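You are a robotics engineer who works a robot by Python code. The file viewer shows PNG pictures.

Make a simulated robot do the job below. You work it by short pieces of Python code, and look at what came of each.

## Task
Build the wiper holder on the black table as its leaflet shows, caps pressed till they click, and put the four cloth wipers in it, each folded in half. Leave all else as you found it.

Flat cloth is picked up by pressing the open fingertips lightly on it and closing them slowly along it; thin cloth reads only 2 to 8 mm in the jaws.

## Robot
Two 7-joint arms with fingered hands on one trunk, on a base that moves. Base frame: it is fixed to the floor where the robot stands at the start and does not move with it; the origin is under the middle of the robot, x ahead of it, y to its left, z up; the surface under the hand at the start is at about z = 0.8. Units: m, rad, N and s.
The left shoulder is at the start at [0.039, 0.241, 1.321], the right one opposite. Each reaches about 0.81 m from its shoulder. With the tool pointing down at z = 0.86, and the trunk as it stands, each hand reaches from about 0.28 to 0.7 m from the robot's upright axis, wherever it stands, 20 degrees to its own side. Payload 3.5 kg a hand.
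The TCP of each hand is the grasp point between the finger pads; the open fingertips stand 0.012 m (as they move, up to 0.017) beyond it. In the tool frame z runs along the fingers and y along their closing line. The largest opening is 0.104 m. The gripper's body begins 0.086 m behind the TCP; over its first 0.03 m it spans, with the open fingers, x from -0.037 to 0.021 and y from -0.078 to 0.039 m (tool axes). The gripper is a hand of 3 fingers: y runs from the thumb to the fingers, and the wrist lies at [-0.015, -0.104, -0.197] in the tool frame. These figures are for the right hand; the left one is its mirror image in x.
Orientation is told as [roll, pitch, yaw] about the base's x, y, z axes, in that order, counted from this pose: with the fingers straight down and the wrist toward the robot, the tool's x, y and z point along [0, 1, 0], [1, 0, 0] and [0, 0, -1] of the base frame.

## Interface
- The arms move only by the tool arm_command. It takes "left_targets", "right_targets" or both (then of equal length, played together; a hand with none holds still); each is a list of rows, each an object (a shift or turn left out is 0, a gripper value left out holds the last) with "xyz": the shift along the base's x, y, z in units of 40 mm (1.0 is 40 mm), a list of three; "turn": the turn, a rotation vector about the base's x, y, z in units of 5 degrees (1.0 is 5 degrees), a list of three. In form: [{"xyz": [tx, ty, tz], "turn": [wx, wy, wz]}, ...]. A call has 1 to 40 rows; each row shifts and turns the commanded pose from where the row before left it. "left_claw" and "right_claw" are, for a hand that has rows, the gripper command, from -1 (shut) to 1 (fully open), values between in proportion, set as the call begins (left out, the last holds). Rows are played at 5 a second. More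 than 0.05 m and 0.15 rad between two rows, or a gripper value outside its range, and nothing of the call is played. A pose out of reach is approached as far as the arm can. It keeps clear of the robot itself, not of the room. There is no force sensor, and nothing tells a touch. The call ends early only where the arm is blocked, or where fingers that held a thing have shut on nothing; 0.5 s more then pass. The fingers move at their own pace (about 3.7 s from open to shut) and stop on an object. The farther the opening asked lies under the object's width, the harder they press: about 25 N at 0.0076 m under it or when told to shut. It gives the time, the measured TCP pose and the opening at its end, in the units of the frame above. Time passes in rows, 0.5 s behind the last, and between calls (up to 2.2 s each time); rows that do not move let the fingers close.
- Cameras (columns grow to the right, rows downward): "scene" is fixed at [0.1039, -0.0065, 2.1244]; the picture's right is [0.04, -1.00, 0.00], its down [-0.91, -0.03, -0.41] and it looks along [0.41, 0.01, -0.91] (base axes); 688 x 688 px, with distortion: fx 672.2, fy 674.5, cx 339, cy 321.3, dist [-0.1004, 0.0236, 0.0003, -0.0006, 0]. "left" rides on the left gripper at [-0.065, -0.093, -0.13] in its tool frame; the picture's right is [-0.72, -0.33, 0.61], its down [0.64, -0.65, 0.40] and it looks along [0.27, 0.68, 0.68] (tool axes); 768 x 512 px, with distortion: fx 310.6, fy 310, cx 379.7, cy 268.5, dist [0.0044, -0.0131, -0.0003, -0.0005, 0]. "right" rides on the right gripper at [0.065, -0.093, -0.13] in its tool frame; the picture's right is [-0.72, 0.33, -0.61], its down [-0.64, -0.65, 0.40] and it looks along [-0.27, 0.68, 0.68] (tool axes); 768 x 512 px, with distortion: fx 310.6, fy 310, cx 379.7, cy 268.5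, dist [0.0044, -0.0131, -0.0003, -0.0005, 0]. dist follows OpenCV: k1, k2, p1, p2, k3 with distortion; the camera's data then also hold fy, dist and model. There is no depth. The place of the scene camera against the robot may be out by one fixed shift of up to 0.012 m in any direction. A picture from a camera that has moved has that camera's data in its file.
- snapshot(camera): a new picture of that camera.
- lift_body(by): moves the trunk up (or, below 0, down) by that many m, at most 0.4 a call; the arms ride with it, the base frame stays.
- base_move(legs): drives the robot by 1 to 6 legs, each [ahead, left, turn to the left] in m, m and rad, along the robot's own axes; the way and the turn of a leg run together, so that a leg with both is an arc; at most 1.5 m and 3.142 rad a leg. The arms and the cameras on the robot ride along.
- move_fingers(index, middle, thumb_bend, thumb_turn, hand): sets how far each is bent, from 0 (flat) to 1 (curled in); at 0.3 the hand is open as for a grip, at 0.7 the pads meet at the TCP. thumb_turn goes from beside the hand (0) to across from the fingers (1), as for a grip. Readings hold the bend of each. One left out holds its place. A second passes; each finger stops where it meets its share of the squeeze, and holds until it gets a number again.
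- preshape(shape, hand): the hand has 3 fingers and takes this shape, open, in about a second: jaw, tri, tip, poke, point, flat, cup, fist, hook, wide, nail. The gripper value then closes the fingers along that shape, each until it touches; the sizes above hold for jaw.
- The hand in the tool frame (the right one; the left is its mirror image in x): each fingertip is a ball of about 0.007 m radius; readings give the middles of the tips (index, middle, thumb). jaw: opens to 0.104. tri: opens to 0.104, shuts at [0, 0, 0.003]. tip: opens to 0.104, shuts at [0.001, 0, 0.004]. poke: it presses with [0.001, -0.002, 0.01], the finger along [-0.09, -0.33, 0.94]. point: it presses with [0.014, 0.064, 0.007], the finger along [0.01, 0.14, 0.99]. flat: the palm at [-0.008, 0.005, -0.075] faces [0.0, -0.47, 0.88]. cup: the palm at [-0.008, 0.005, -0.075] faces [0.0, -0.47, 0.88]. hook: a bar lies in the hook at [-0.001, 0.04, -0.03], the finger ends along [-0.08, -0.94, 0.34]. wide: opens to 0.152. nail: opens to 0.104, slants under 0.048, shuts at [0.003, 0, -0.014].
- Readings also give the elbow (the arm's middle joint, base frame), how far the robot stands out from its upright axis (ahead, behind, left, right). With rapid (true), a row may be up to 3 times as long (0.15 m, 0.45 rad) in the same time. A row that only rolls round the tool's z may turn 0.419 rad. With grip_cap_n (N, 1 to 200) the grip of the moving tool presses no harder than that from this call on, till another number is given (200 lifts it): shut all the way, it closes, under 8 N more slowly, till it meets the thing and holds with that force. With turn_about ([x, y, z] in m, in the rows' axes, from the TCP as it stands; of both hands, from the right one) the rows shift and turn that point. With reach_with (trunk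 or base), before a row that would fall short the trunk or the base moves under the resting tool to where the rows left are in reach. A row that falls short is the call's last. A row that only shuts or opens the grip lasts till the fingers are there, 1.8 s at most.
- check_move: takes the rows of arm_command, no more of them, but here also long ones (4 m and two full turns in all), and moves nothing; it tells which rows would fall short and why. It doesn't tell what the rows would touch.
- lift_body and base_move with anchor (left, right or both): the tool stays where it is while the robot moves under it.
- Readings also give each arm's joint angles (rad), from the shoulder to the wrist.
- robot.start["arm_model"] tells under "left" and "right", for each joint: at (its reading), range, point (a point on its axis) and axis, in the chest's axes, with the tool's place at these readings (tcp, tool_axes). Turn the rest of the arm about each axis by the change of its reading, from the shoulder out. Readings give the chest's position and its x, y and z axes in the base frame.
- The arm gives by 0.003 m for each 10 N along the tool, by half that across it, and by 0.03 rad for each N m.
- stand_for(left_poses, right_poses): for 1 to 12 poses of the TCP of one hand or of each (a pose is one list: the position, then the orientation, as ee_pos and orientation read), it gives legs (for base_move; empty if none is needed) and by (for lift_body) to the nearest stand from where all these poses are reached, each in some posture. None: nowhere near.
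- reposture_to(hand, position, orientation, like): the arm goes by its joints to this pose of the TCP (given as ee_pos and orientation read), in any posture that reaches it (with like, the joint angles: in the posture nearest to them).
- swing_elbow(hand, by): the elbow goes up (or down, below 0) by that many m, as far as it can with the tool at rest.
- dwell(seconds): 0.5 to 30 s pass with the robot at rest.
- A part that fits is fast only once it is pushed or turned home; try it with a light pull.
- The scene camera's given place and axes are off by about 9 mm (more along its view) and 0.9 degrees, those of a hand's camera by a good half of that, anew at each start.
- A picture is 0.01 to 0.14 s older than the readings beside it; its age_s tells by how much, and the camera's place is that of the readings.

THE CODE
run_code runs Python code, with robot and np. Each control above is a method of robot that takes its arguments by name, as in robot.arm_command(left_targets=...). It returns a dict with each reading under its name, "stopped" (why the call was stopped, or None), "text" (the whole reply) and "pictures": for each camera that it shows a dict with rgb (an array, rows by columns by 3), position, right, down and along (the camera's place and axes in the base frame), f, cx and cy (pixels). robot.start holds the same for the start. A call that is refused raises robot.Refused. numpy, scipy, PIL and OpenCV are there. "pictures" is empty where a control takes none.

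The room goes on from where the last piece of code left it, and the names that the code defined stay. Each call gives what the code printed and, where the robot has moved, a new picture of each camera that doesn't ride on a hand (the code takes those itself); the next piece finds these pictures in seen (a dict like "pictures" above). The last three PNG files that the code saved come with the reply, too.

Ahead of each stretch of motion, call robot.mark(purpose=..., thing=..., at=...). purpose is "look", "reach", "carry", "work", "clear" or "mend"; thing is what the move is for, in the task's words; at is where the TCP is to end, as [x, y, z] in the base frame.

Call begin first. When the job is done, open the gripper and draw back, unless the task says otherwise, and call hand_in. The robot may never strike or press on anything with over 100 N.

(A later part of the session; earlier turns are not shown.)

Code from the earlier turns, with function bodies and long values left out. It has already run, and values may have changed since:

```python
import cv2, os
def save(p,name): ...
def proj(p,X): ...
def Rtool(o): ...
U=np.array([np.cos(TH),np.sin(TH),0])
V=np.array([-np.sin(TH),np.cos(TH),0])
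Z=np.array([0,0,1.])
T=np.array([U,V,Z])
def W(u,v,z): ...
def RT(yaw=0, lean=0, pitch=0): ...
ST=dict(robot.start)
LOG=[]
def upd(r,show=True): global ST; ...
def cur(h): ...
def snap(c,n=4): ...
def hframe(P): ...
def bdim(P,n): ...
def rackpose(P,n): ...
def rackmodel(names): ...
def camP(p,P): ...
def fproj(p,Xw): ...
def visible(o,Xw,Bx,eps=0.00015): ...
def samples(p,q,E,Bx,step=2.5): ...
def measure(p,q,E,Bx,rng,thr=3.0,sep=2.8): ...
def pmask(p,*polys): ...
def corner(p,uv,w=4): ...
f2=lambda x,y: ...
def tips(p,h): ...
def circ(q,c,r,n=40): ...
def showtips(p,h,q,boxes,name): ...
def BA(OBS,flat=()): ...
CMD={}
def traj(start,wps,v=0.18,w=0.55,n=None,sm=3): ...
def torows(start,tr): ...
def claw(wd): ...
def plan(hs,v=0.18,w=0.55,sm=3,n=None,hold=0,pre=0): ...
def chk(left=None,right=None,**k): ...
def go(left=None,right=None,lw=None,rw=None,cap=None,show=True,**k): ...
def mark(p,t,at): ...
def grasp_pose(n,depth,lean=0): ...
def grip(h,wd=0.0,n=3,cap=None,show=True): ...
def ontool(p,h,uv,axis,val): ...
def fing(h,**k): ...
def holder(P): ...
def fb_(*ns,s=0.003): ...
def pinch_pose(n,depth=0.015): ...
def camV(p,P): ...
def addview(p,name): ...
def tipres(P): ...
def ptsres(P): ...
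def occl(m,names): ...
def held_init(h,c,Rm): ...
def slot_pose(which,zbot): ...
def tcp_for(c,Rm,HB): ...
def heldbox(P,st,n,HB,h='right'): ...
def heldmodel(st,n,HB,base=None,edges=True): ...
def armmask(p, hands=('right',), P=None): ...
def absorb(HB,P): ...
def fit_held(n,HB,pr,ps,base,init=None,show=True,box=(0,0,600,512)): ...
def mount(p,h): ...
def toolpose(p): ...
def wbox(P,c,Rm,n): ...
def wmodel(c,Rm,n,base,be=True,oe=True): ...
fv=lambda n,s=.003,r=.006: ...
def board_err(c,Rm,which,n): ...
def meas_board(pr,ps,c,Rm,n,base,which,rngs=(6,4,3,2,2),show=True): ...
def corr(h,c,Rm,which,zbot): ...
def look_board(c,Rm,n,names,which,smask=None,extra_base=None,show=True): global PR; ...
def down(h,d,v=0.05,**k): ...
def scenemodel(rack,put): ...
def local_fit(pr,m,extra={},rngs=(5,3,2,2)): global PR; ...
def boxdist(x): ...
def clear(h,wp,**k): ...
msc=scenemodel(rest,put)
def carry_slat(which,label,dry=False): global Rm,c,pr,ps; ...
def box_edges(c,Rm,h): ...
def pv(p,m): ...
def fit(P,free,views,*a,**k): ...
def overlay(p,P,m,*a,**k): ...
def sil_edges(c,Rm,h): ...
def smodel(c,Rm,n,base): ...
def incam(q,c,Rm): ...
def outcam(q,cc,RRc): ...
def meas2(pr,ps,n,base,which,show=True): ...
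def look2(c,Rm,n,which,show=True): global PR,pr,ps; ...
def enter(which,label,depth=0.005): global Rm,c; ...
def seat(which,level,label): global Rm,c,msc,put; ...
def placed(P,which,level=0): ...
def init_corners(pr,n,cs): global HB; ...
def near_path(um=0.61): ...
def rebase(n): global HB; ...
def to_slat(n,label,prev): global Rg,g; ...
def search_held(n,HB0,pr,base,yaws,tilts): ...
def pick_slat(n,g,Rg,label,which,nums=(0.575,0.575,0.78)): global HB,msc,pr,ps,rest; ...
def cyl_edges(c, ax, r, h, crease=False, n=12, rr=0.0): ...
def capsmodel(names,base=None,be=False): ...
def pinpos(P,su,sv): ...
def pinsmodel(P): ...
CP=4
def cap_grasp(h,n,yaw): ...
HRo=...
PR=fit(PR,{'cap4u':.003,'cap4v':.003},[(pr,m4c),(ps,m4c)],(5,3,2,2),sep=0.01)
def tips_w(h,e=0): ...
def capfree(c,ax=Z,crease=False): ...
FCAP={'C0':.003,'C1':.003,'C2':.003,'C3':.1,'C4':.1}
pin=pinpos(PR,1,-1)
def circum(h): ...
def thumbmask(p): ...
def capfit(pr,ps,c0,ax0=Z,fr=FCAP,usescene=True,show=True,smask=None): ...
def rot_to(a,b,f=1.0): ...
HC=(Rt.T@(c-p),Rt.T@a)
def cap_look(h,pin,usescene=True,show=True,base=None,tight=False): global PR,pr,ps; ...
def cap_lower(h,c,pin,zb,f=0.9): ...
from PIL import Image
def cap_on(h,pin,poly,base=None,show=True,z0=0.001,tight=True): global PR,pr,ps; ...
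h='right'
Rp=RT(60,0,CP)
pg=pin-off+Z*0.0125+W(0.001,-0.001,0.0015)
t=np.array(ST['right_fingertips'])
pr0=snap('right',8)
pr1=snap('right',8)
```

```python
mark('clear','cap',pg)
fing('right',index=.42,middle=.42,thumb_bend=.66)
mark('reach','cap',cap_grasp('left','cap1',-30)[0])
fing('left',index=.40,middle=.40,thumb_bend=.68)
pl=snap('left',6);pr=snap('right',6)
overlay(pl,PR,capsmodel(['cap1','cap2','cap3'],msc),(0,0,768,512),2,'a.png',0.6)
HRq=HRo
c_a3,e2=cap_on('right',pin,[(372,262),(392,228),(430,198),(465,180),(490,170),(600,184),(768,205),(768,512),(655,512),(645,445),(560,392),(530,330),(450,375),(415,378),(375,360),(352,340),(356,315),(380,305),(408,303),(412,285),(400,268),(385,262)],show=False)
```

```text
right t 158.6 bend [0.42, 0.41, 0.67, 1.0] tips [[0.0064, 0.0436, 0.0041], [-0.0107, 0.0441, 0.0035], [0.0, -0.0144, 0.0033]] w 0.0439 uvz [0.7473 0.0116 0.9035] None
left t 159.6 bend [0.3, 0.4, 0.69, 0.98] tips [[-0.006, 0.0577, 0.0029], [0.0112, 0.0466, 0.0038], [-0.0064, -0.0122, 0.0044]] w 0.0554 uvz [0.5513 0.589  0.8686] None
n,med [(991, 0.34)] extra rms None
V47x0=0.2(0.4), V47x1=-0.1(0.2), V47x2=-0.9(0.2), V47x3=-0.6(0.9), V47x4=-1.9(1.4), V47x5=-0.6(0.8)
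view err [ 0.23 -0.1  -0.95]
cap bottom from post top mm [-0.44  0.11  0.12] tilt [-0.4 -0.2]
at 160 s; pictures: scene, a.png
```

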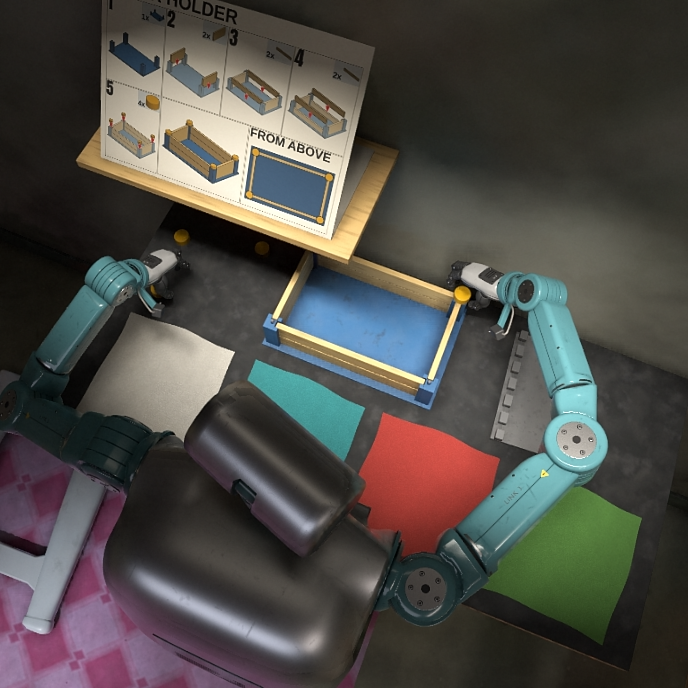

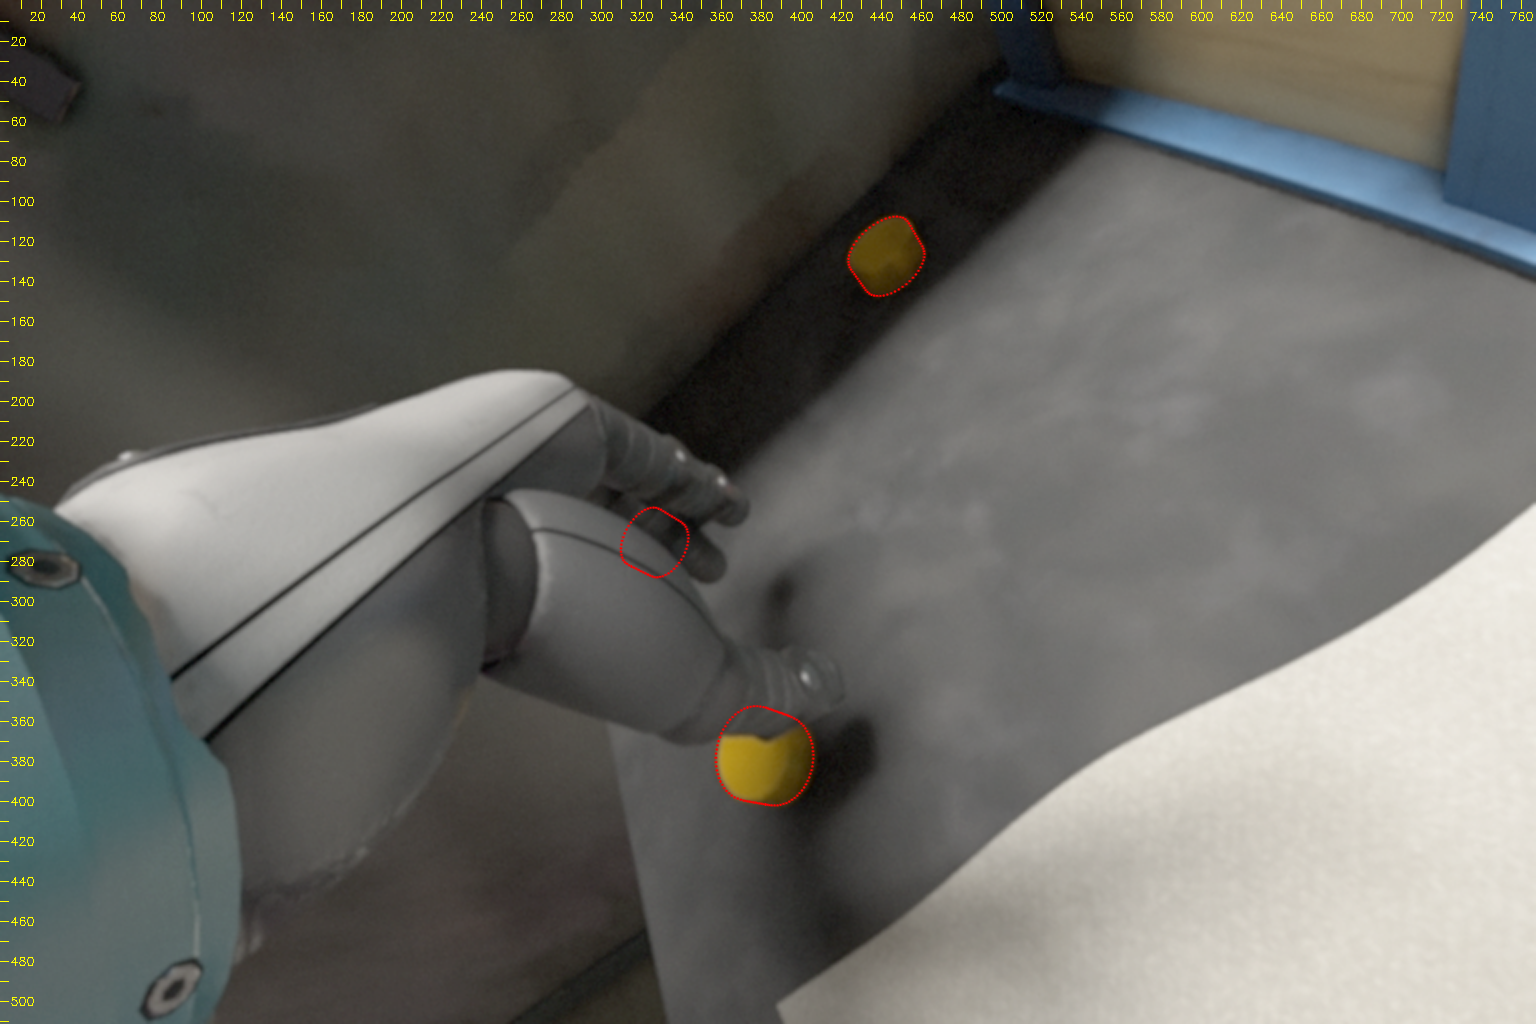

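```python
def cap_place(h,pin,yaw,dz=0.0):
    Rg=RT(yaw,0,CP);sx=1 if h=='right' else -1
    return pin+Z*dz-Rg@[-0.0006*sx,0.0143,0.0143],Rg
pNR,pNL,pFL=pinpos(PR,-1,-1),pinpos(PR,-1,1),pinpos(PR,1,1)
print(T@pNR,T@pNL,T@pFL)
for yg,yp in((-20,-45),(-30,-60),(0,-30)):
    g,Rg=cap_grasp('left','cap1',yg);pp,Rq=cap_place('left',pNR,yp,0.013)
    wp=[(g+Z*0.03,Rg),(g,Rg),(g+Z*0.04,Rg),(W(0.52,0.45,0.94),RT((yg*2+yp)/3,0,CP)),(W(0.52,0.15,0.94),Rq),(pp,Rq)]
    clear('left',wp);chk(left=wp)
```

```text
[0.5549 0.0244 0.8873] [0.5544 0.3552 0.8873] [0.755  0.3555 0.8873]
left shelf clearance 0.076 at 21 wall 0.206 ik 0.0001 wrist end [0.471  0.1289 1.1031] q [ 1.21 -0.05 -1.09  1.8   0.57 -1.57  0.64]
25 rows; ['every row is in reach']
left shelf clearance 0.051 at 23 wall 0.206 ik 0.0001 wrist end [0.5009 0.1471 1.1031] q [ 1.21 -0.01 -1.03  1.75  0.76 -1.45  0.34]
27 rows; ['every row is in reach']
left shelf clearance 0.099 at 19 wall 0.208 ik 0.0059 wrist end [0.4468 0.1036 1.1031] q [ 1.17 -0.15 -1.1   1.79  0.36 -1.74  0.84]
24 rows; ['left hand would fall short: row 12, 13 (row 12: joint 4 at its end (1 is at the shoulder); short by 0.034 m and 0.035 rad; another posture of the arm reaches the last pose; with reach_with the robot looks for a place from which the rows are in reach)']
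at 160 s; pictures: scene
```

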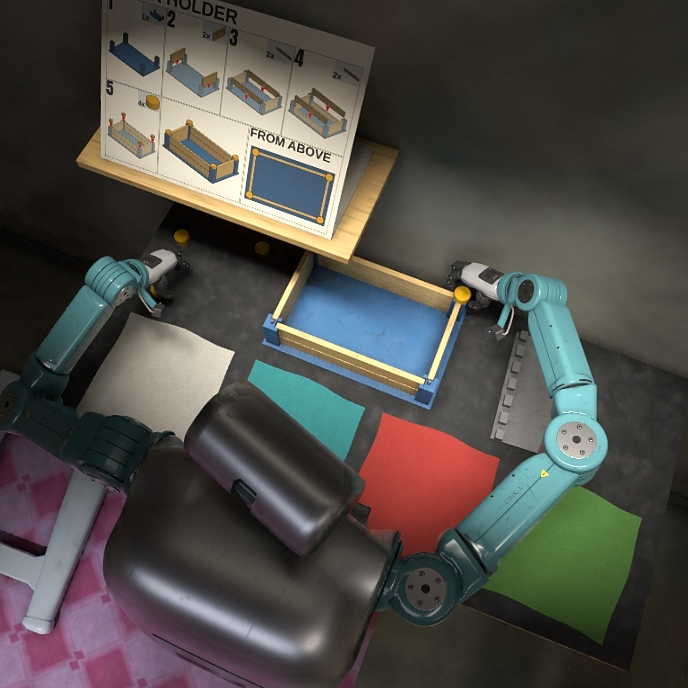

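```python
g,Rg=cap_grasp('left','cap1',-30)
p,Rt=CMD['right']
park=W(0.53,-0.16,0.94)
wr=[(p+Z*0.03,Rt,0.1),(W(0.68,-0.06,0.95),RT(55,0,2)),(park,RT(45,0,0))]
wl=[(g+Z*0.04,Rg),(g+Z*0.022,Rg,0.06)]
chk(left=wl,right=wr)
mark('reach','cap',g+Z*0.022)
go(left=wl,right=wr)
print(ST['left_bend'],ST['left_fingertips'])
pl=snap('left',6)
overlay(pl,PR,capsmodel(['cap1','cap2','cap3'],msc),(200,100,600,450),3,'a.png',0.6)
```

```text
12 rows; ['every row is in reach', 'left fingertips at the last pose, as now bent (base frame): [[0.759, 0.381, 0.835], [0.764, 0.402, 0.833], [0.714, 0.435, 0.829]]']
left t 162.4 n 12 uvz [0.5421 0.6471 0.8337] err mm [ 0.1 -0.2 -0.1] rot err deg [-0.01 -0.01 -0.05] w 0.0551 el [0.18 0.67 0.96] q [ 0.02  0.97  0.46  1.76  1.41 -1.28 -0.61]
right t 162.4 n 12 uvz [ 0.5289 -0.1595  0.9396] err mm [-1.1  0.5 -0.4] rot err deg [ 0.2  -0.04 -0.17] w 0.0429 el [ 0.21 -0.37  1.12] q [ 2.18  1.54 -1.92  2.1   1.78 -0.98 -0.27]
[0.3, 0.4, 0.69, 0.98] [[-0.006, 0.0577, 0.0029], [0.0112, 0.0466, 0.0038], [-0.0064, -0.0122, 0.0044]]
at 162 s; pictures: scene, a.png
```

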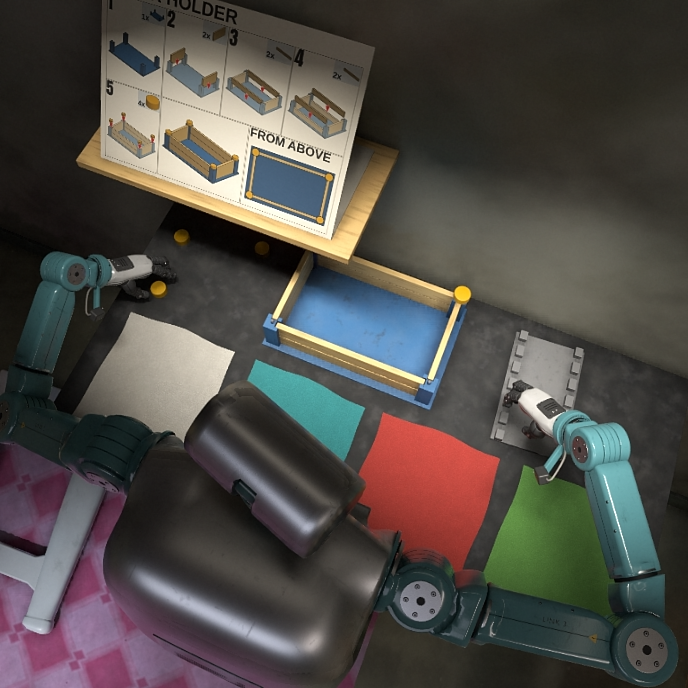

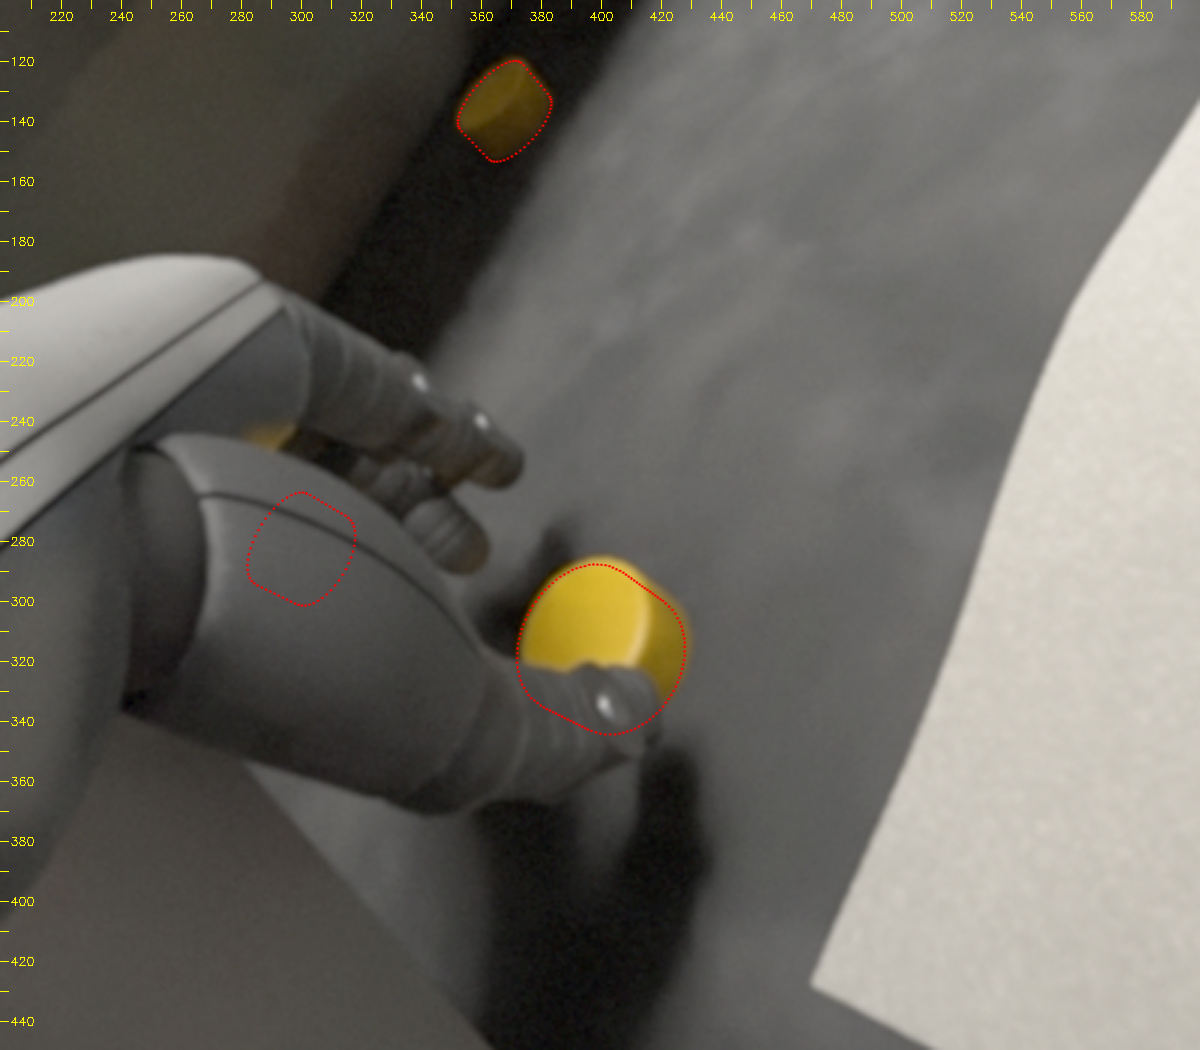

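```python
HLp=[(0,240),(120,215),(250,180),(295,188),(345,215),(378,245),(376,265),(366,290),(358,305),(368,316),(420,318),(424,352),(380,372),(340,376),(240,342),(235,440),(120,512),(0,512)]
pmask(pl,HLp)
P=fit(PR,{'cap1u':.004,'cap1v':.004},[(pl,capsmodel(['cap1']))],(6,3,2))
print(P['cap1u']-PR['cap1u'],P['cap1v']-PR['cap1v']);PR['cap1u'],PR['cap1v']=P['cap1u'],P['cap1v']
fing('left',index=.40,middle=.40,thumb_bend=.67,thumb_turn=1.0)
```

```text
n,med [(8, 0.14)] extra rms None
cap1u=559.9(3.9), cap1v=636.9(0.7)
-0.00029438971243389567 -0.0016172075532639996
left t 163.3 bend [0.3, 0.4, 0.69, 1.0] tips [[-0.006, 0.0577, 0.0029], [0.0112, 0.0466, 0.0038], [-0.0002, -0.0119, 0.0048]] w 0.0551 uvz [0.5421 0.6473 0.8339] None
at 163 s; pictures: scene
```

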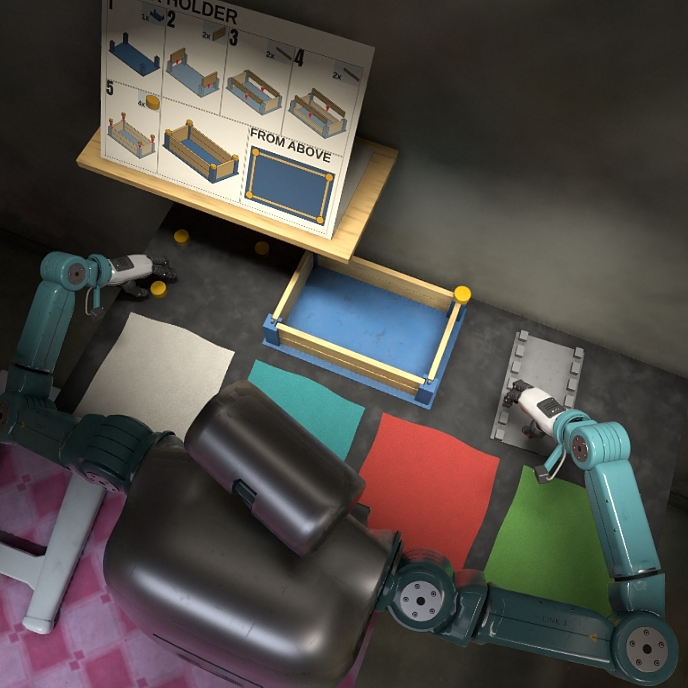

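```python
r=fing('left',index=.41)
print(r['text'][:1500])
last=None
for s in LOG:
    k=(tuple(s['left_bend']),s['left_shape'])
    if k!=last: print(s['time'],k,s['left_fingertips'][0]);last=k
```

```text
left t 164.2 bend [0.3, 0.4, 0.69, 1.0] tips [[-0.006, 0.0577, 0.0029], [0.0112, 0.0466, 0.0038], [-0.0002, -0.0119, 0.0048]] w 0.0551 uvz [0.5421 0.6473 0.8339] None
time: 164.2
left_ee_pos: [0.7267, 0.4298, 0.8339]
left_orientation: [0.0, -0.07, -0.864]
left_gripper_width: 0.0551
left_shape: fingers
left_bend: [0.3, 0.4, 0.69, 1.0]
left_fingertips: [[-0.006, 0.0577, 0.0029], [0.0112, 0.0466, 0.0038], [-0.0002, -0.0119, 0.0048]]
left_joint angles: [0.019, 0.969, 0.459, 1.761, 1.414, -1.276, -0.613]
left_elbow: [0.393, 0.573, 0.956]
right_ee_pos: [0.4461, -0.3263, 0.9396]
right_orientation: [0.003, -0.002, 0.443]
right_gripper_width: 0.0429
right_shape: fingers
right_bend: [0.42, 0.42, 0.66, 1.0]
right_fingertips: [[0.0064, 0.0436, 0.0041], [-0.0107, 0.0441, 0.0035], [0.0, -0.0144, 0.0033]]
right_joint angles: [2.18, 1.539, -1.916, 2.103, 1.778, -0.986, -0.274]
right_elbow: [0.08, -0.417, 1.123]
trunk travel left (down, up): [-0.216, 0.538]
robot x, y, heading: [0.1376, 0.1368, -0.348]
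stands out: [0.52, 0.24, 0.6, 0.6]
chest position: [0.2107, 0.1114, 1.1222]
chest axes: [[0.9207, -0.3325, -0.2043], [0.3397, 0.9405, 0.0], [0.1922, -0.0694, 0.9789]]
3.6 ((0.3, 0.3, 0.3, 0.97), 'jaw') [-0.006, 0.0577, 0.0029]
159.6 ((0.3, 0.4, 0.69, 0.98), 'fingers') [-0.006, 0.0577, 0.0029]
163.3 ((0.3, 0.4, 0.69, 1.0), 'fingers') [-0.006, 0.0577, 0.0029]
at 164 s; pictures: scene
```

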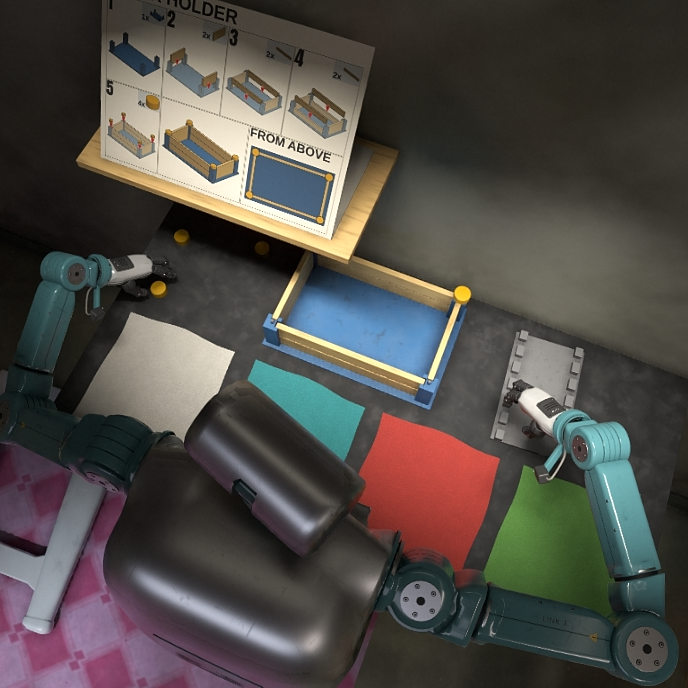

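```python
c1=W(PR['cap1u'],PR['cap1v'],PR['zt'])
gj=c1+Z*0.0130-Rg@[0.002,0,0]*[1,1,0]
go(left=[(gj+Z*0.022,Rg)],lw=0.056,v=0.03,hold=1)
print(ST['left_shape'],ST['left_bend'],ST['left_fingertips'])
pl=snap('left',6)
overlay(pl,PR,capsmodel(['cap1','cap2','cap3'],msc),(200,100,600,450),3,'a.png',0.6)
```

```text
left t 165.7 n 7 uvz [0.5589 0.6352 0.8349] err mm [0.  0.  0.3] rot err deg [-0.01 -0.01 -0.05] w 0.0568 el [0.2  0.67 0.96] q [ 0.1   0.99  0.36  1.75  1.39 -1.25 -0.57]
jaw [0.48, 0.48, 0.48, 1.0] [[-0.0066, 0.0349, 0.0033], [0.0106, 0.0344, 0.0042], [-0.0006, -0.0364, 0.0027]]
at 166 s; pictures: scene, a.png
```

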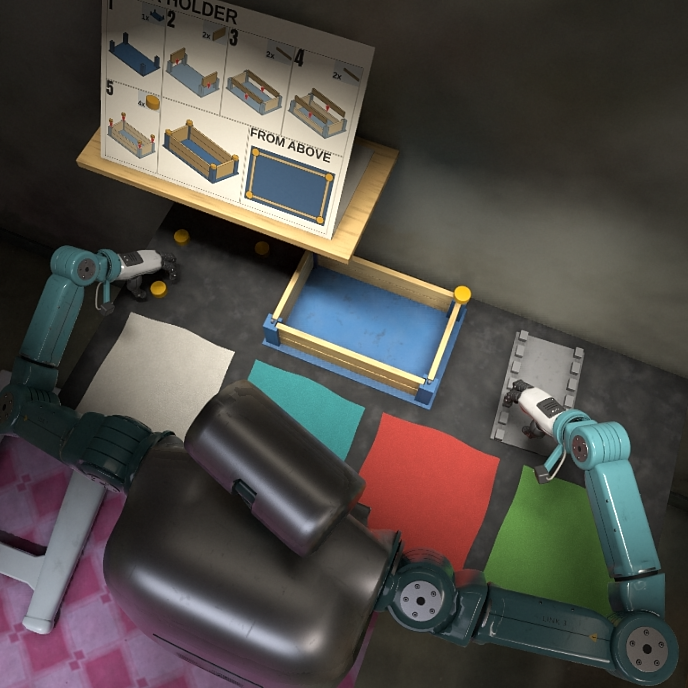

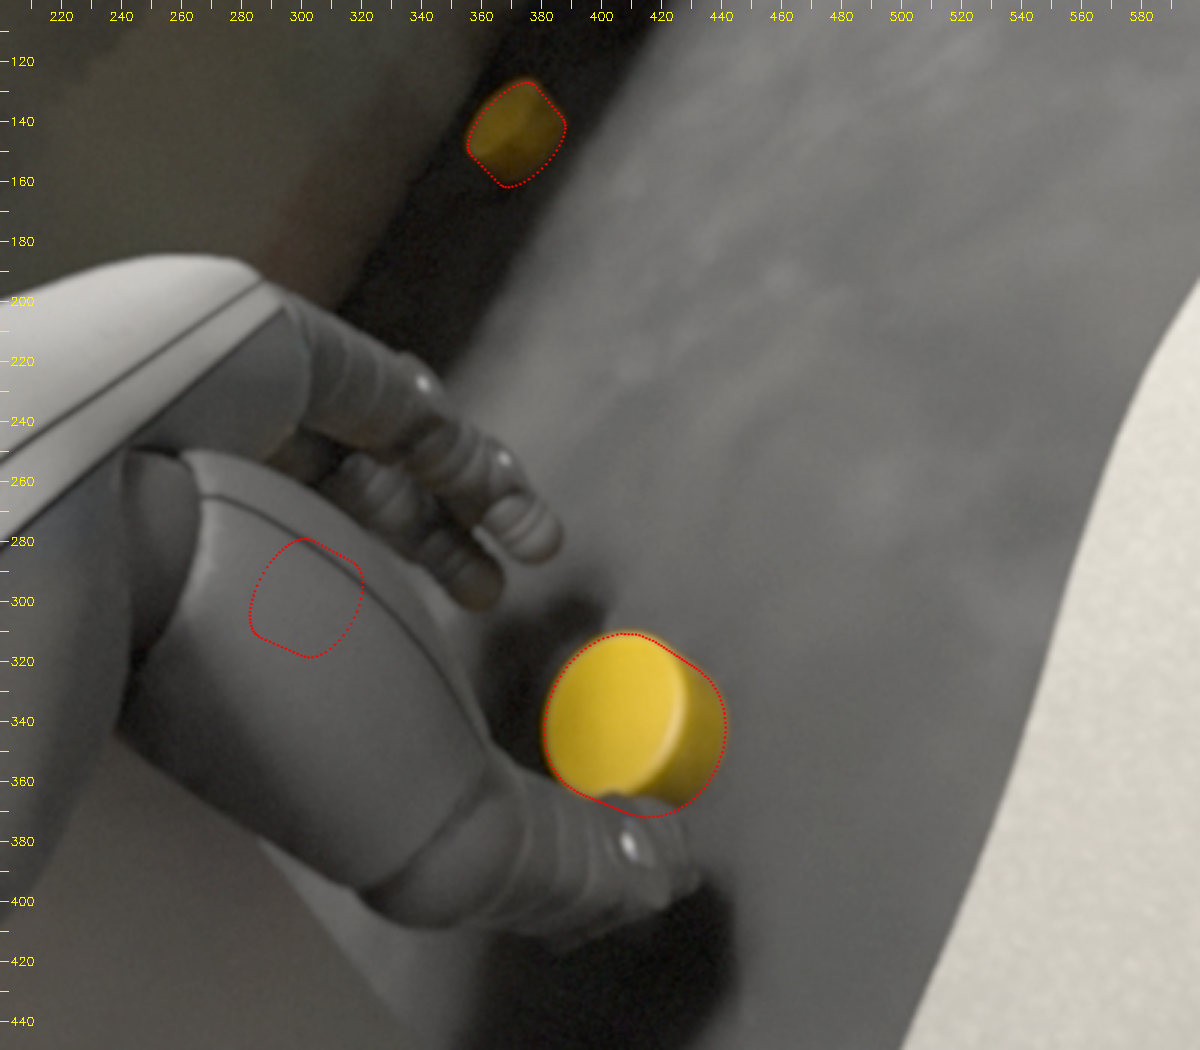

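```python
HLj=[(0,240),(120,215),(250,180),(295,188),(345,215),(380,250),(391,278),(380,292),(370,302),(356,310),(368,348),(388,357),(420,360),(436,380),(436,400),(390,420),(335,414),(236,350),(230,440),(120,512),(0,512)]
pmask(pl,HLj)
P=fit(PR,{'cap1u':.004,'cap1v':.004},[(pl,capsmodel(['cap1']))],(4,3,2))
PR['cap1u'],PR['cap1v']=P['cap1u'],P['cap1v']
c1=W(PR['cap1u'],PR['cap1v'],PR['zt'])
gj=c1+Z*0.0138-Rg@[0.001,0.0005,0]*[1,1,0]
mark('reach','cap',gj)
go(left=[(gj,Rg)],v=0.05,sm=2,lw=0.048)
print(ST['left_fingertips'])
grip('left',0.0,n=3,cap=15)
print(circum('left'))
pl=snap('left',6)
overlay(pl,PR,capsmodel(['cap1'],msc),(280,220,500,420),5,'a.png',0.6)
```

```text
n,med [(11, 0.19)] extra rms None
cap1u=559.9(0.7), cap1v=636.7(0.2)
left t 166.8 n 4 uvz [0.5591 0.6352 0.814 ] err mm [ 0.1 -0.8  0.6] rot err deg [-0.01 -0.01 -0.05] w 0.0462 el [0.19 0.67 0.95] q [ 0.09  0.96  0.34  1.72  1.37 -1.22 -0.61]
[[-0.0059, 0.0309, 0.0044], [0.0107, 0.0309, 0.004], [0.0005, -0.0305, 0.0035]]
left t 168.9 w 0.0267 tips [[-0.0065, 0.0186, 0.0037], [0.0113, 0.0185, 0.004], [-0.0006, -0.0225, 0.0029]] uvz [0.5589 0.6354 0.8138] None
(array([ 0.0023, -0.0011]), np.float64(0.021582584427258286))
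at 169 s; pictures: scene, a.png
```

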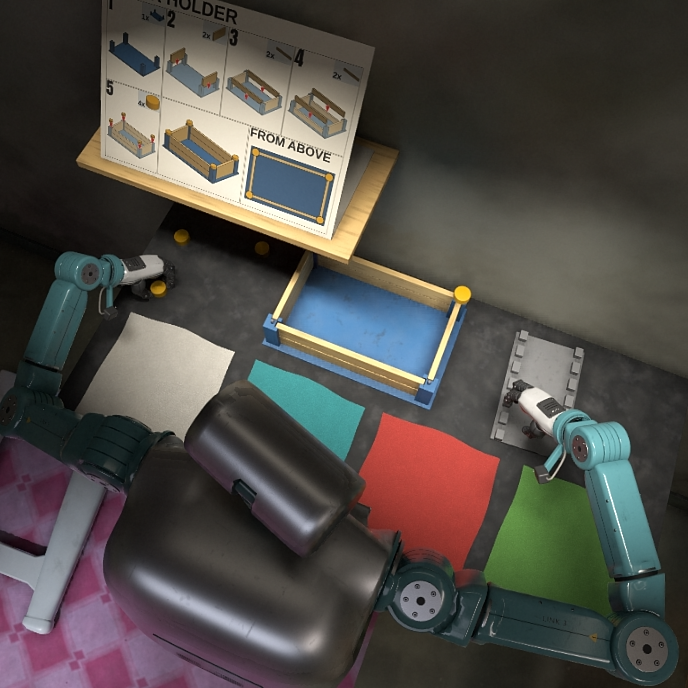

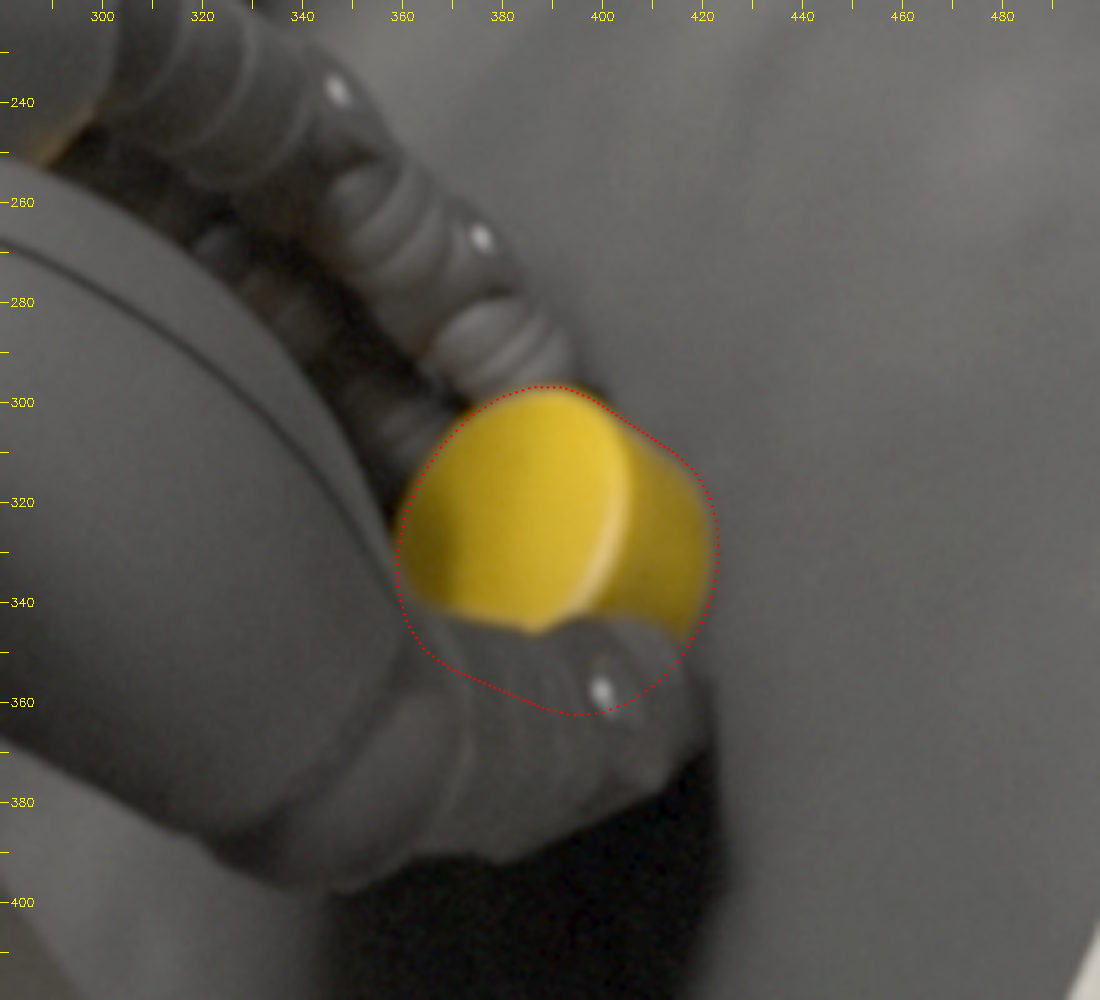

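```python
HLc=[(0,240),(120,215),(250,180),(295,188),(345,215),(380,255),(397,288),(392,294),(378,296),(366,306),(358,318),(356,330),(366,336),(386,341),(398,338),(418,342),(426,365),(412,382),(380,396),(335,402),(236,350),(230,440),(120,512),(0,512)]
def hold_fit(name):
    global HC,PR
    pl=snap('left',6);pmask(pl,HLc)
    P=fit(PR,{name+'u':.003,name+'v':.003},[(pl,capsmodel([name]))],(4,3,2))
    c=W(P[name+'u'],P[name+'v'],P['zt']);p,Rt=cur('left');HC=(Rt.T@(c-p),Rt.T@Z);print('HC',HC,circum('left'))
    return pl,P
pl,P=hold_fit('cap1')
Rq=RT(-60,0,CP)
pp=pNR+Z*0.015-Rq@HC[0]
p,Rt=CMD['left']
wp=[(p+Z*0.03,Rt,0.1),(W(0.535,0.50,0.93),RT(-42,0,CP)),(W(0.535,0.36,0.945),RT(-52,0,CP)),(W(0.54,0.12,0.94),Rq),(pp+Z*0.008,Rq,0.12),(pp,Rq,0.04)]
clear('left',wp);chk(left=wp)
mark('carry','cap',pp)
go(left=wp,v=0.2)
print(ST['left_fingertips'])
pl=snap('left',6);pr=snap('right',6)
overlay(pl,PR,msc,(0,0,768,512),2,'a.png',0.6);overlay(pr,PR,msc,(0,0,768,512),2,'b.png',0.6)
```

```text
n,med [(18, 0.16)] extra rms None
cap1u=560.3(0.2), cap1v=637.4(0.1)
HC (array([ 0.0025, -0.0008,  0.0142]), array([-0.    ,  0.0699, -0.9976])) (array([ 0.0023, -0.0011]), np.float64(0.021582584427258286))
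left shelf clearance 0.037 at 18 wall 0.204 ik 0.0 wrist end [0.5068 0.1331 1.106 ] q [ 1.22 -0.06 -1.02  1.68  0.75 -1.44  0.32]
24 rows; ['every row is in reach']
left t 173.9 n 23 uvz [0.552  0.0231 0.9167] err mm [-0.6 -0.3  0.2] rot err deg [-0.17  0.04 -0.14] w 0.0254 el [0.45 0.38 0.99] q [ 1.29 -0.02 -1.09  1.68  0.8  -1.38  0.37]
[[-0.0069, 0.0174, 0.0041], [0.011, 0.0183, 0.004], [-0.0022, -0.0236, 0.0031]]
at 174 s; pictures: scene, a.png, b.png
```

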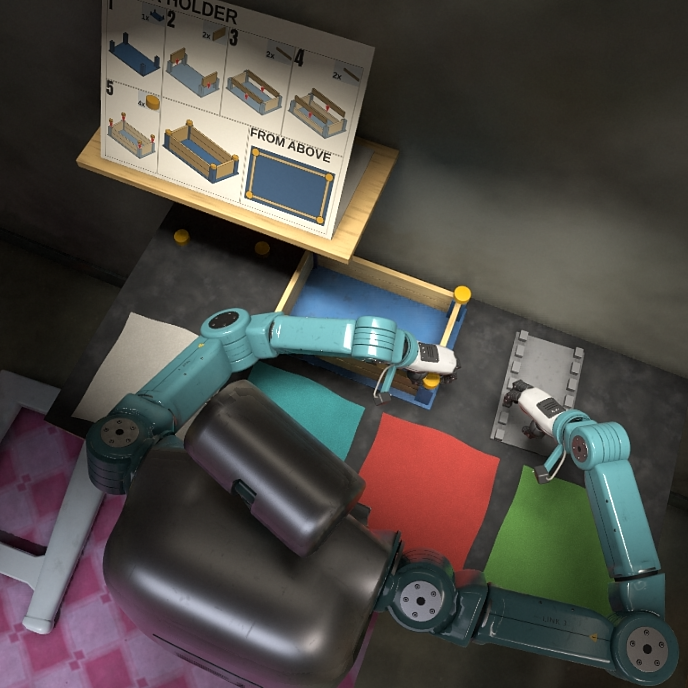

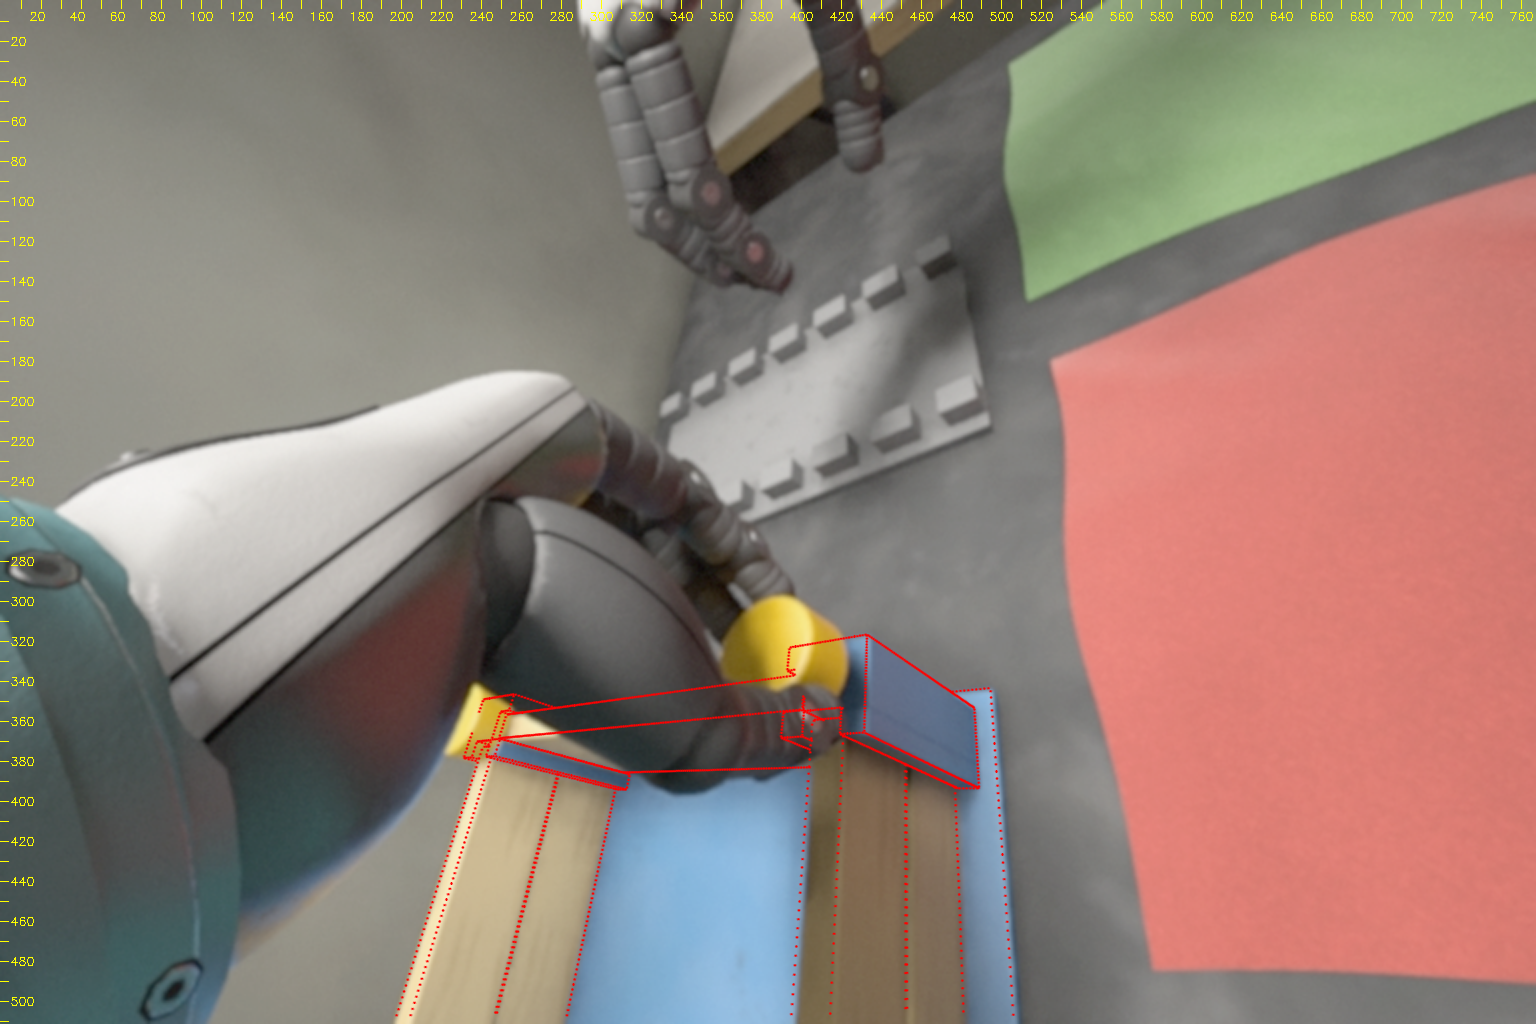

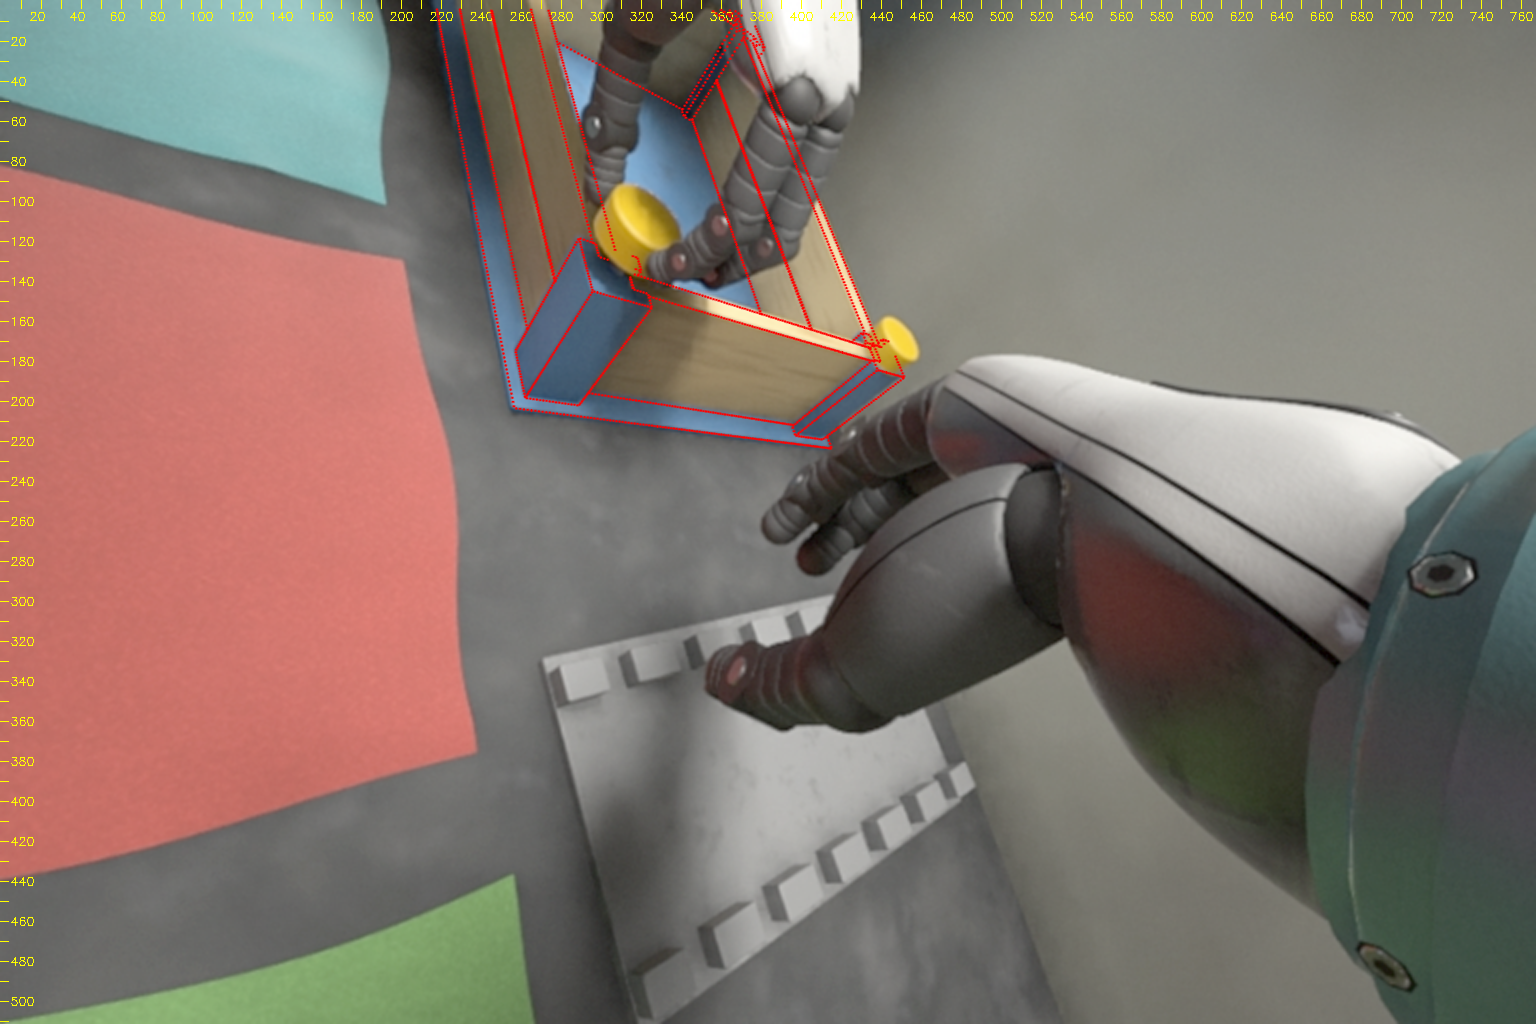

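```python
def yel(p):
    x=p['rgb'].astype(float);return (x[...,2]<0.42*x[...,0])&(x[...,0]>25)&(x[...,1]>0.55*x[...,0])
def capsil(p,P,c,a):
    q=camV(p,P);e1=np.cross(a,V);e1/=np.linalg.norm(e1);e2=np.cross(a,e1);t=np.linspace(0,2*np.pi,48)[:,None]
    ring=P['cr']*(np.cos(t)*e1+np.sin(t)*e2);uv,_=fproj(q,np.r_[c+ring,c+ring+a*P['ch']])
    m=np.zeros(p['rgb'].shape[:2],np.uint8);cv2.fillConvexPoly(m,cv2.convexHull(np.round(uv).astype(np.int32)),1);return m
def ker(r): return cv2.getStructuringElement(cv2.MORPH_ELLIPSE,(2*r+1,2*r+1))
def occl(p,P,c,a):
    s=capsil(p,P,c,a);r=1 if p['cam']=='scene' else 2
    return cv2.dilate((cv2.erode(s,ker(r+1))>0).astype(np.uint8)*(~yel(p)).astype(np.uint8),ker(2*r+2))
def handmask(p,hands=('left','right')):
    q=camV(p,PR);m=np.zeros(p['rgb'].shape[:2],np.uint8);st=p['st']
    for h in hands:
        if h==p['cam']: continue
        sx=1 if h=='right' else -1;po=np.array(st[h+'_ee_pos']);Rt=Rtool(st[h+'_orientation']);t=np.array(st[h+'_fingertips']);f=lambda x,y,z:np.array([sx*x,y,z])
        ch=[[(t[0],.011),((t[0]+f(.006,.075,-.06))/2,.015),(f(.01,.03,-.085),.02)],[(t[1],.011),((t[1]+f(-.011,.075,-.06))/2,.015),(f(-.012,.03,-.085),.02)],[(t[2],.012),(t[2]+f(.004,-.022,-.022),.016),(f(0,-.035,-.09),.028)],[(f(-.004,.012,-.09),.034),(f(-.015,-.06,-.15),.05),(f(-.015,-.104,-.197),.06)],[(f(.065,-.093,-.13),.028),(f(0,-.09,-.18),.02)]]
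        for c in ch:
            for (a,ra),(b,rb) in zip(c[:-1],c[1:]):
                for s in np.linspace(0,1,7):
                    x=po+Rt@(a*(1-s)+b*s);r=ra*(1-s)+rb*s
                    if (x-q['position'])@q['along']<r*1.3: continue
                    uv,ok=fproj(q,circ(q,x,r,20))
                    if np.all(ok): cv2.fillConvexPoly(m,np.clip(uv,-3000,3000).astype(np.int32),1)
    return m
def cap_multi(pin,c0,a0,cams,own,fr=None,base=None,name='a.png'):
    global PR
    vs=[];es={}
    for cam in cams:
        p=snap(cam,8)
        if cam!='scene':
            pmask(p,own[cam]);p['mask']|=handmask(p);q=camV(p,PR)
            for cc in [c0]+DONE:
                if (cc-q['position'])@q['along']>0.04:
                    uv,ok=fproj(q,circ(q,cc+Z*0.008,0.022))
                    if np.all(ok):cv2.fillConvexPoly(p['mask'],uv.astype(np.int32),1)
            es[cam]=local_fit(p,base or msc)
        vs.append(p)
    c,a=c0,a0;zz={k:0 for k in FCAP};fr=fr or {'C0':.002,'C1':.002,'C2':.002,'C3':.05,'C4':.05};mf=capfree(c0,a0);P=PR
    for rg in ((5,3),(3,2,2)):
        vv=[]
        for p in vs:
            pn=dict(p);pn['mask']=occl(p,P,c,a);vv.append((pn,mf))
        P=fit(P,fr,vv,rg,mean=zz,sep=0.01,verbose=rg[0]==3)
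        c=c0+W(P['C0'],P['C1'],P['C2']);a=a0+U*P['C3']+V*P['C4'];a/=np.linalg.norm(a)
    print('cap bottom from post top mm',np.round(T@(c-pin)*1e3,2),'tilt',np.round(np.degrees((T@a)[:2]),1))
    ims=[]
    for pn,_ in vv:
        cx,cy=proj(camV(pn,PR),c+a*0.008).astype(int);r,s=(20,14) if pn['cam']=='scene' else (56,5)
        ims.append(cv2.resize(np.asarray(overlay(pn,P,mf,(cx-r,max(cy-r,0),cx+r,cy+r),s,None,0.6)),(560,560)))
    save(np.hstack(ims),name);return c,a,es
DONE=[pinpos(PR,1,-1)]
HRn=[(376,262),(392,228),(430,198),(465,180),(490,170),(600,184),(768,205),(768,512),(655,512),(645,445),(560,392),(530,330),(450,375),(415,378),(375,364),(346,342),(352,315),(395,305),(390,285)]
OWN={'left':HLc,'right':HRn}
p,Rt=cur('left')
c,a,es=cap_multi(pNR,p+Rt@HC[0],Rt@HC[1],('left','right','scene'),OWN)
print(circum('left'))
```

```text
n,med [(355, 0.27)] extra rms None
V48x0=1.4(0.3), V48x1=-0.6(0.5), V48x2=0.3(0.4), V48x3=0.0(2.0), V48x4=1.2(1.2), V48x5=-5.1(1.3)
n,med [(553, 0.31)] extra rms None
V49x0=0.0(0.4), V49x1=-0.5(0.5), V49x2=-0.9(0.6), V49x3=0.9(1.4), V49x4=-1.3(1.3), V49x5=-1.1(0.9)
n,med [(47, 0.2), (25, 0.18), (15, 0.36)] extra rms None
C0=-0.4(0.2), C1=0.2(0.1), C2=0.5(0.1), C3=21.6(14.2), C4=-32.0(12.8)
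cap bottom from post top mm [-1.09 -0.15 15.67] tilt [ 1.3 -1.7]
(array([ 0.0031, -0.0022]), np.float64(0.022009947820877538))
at 174 s; pictures: a.png
```

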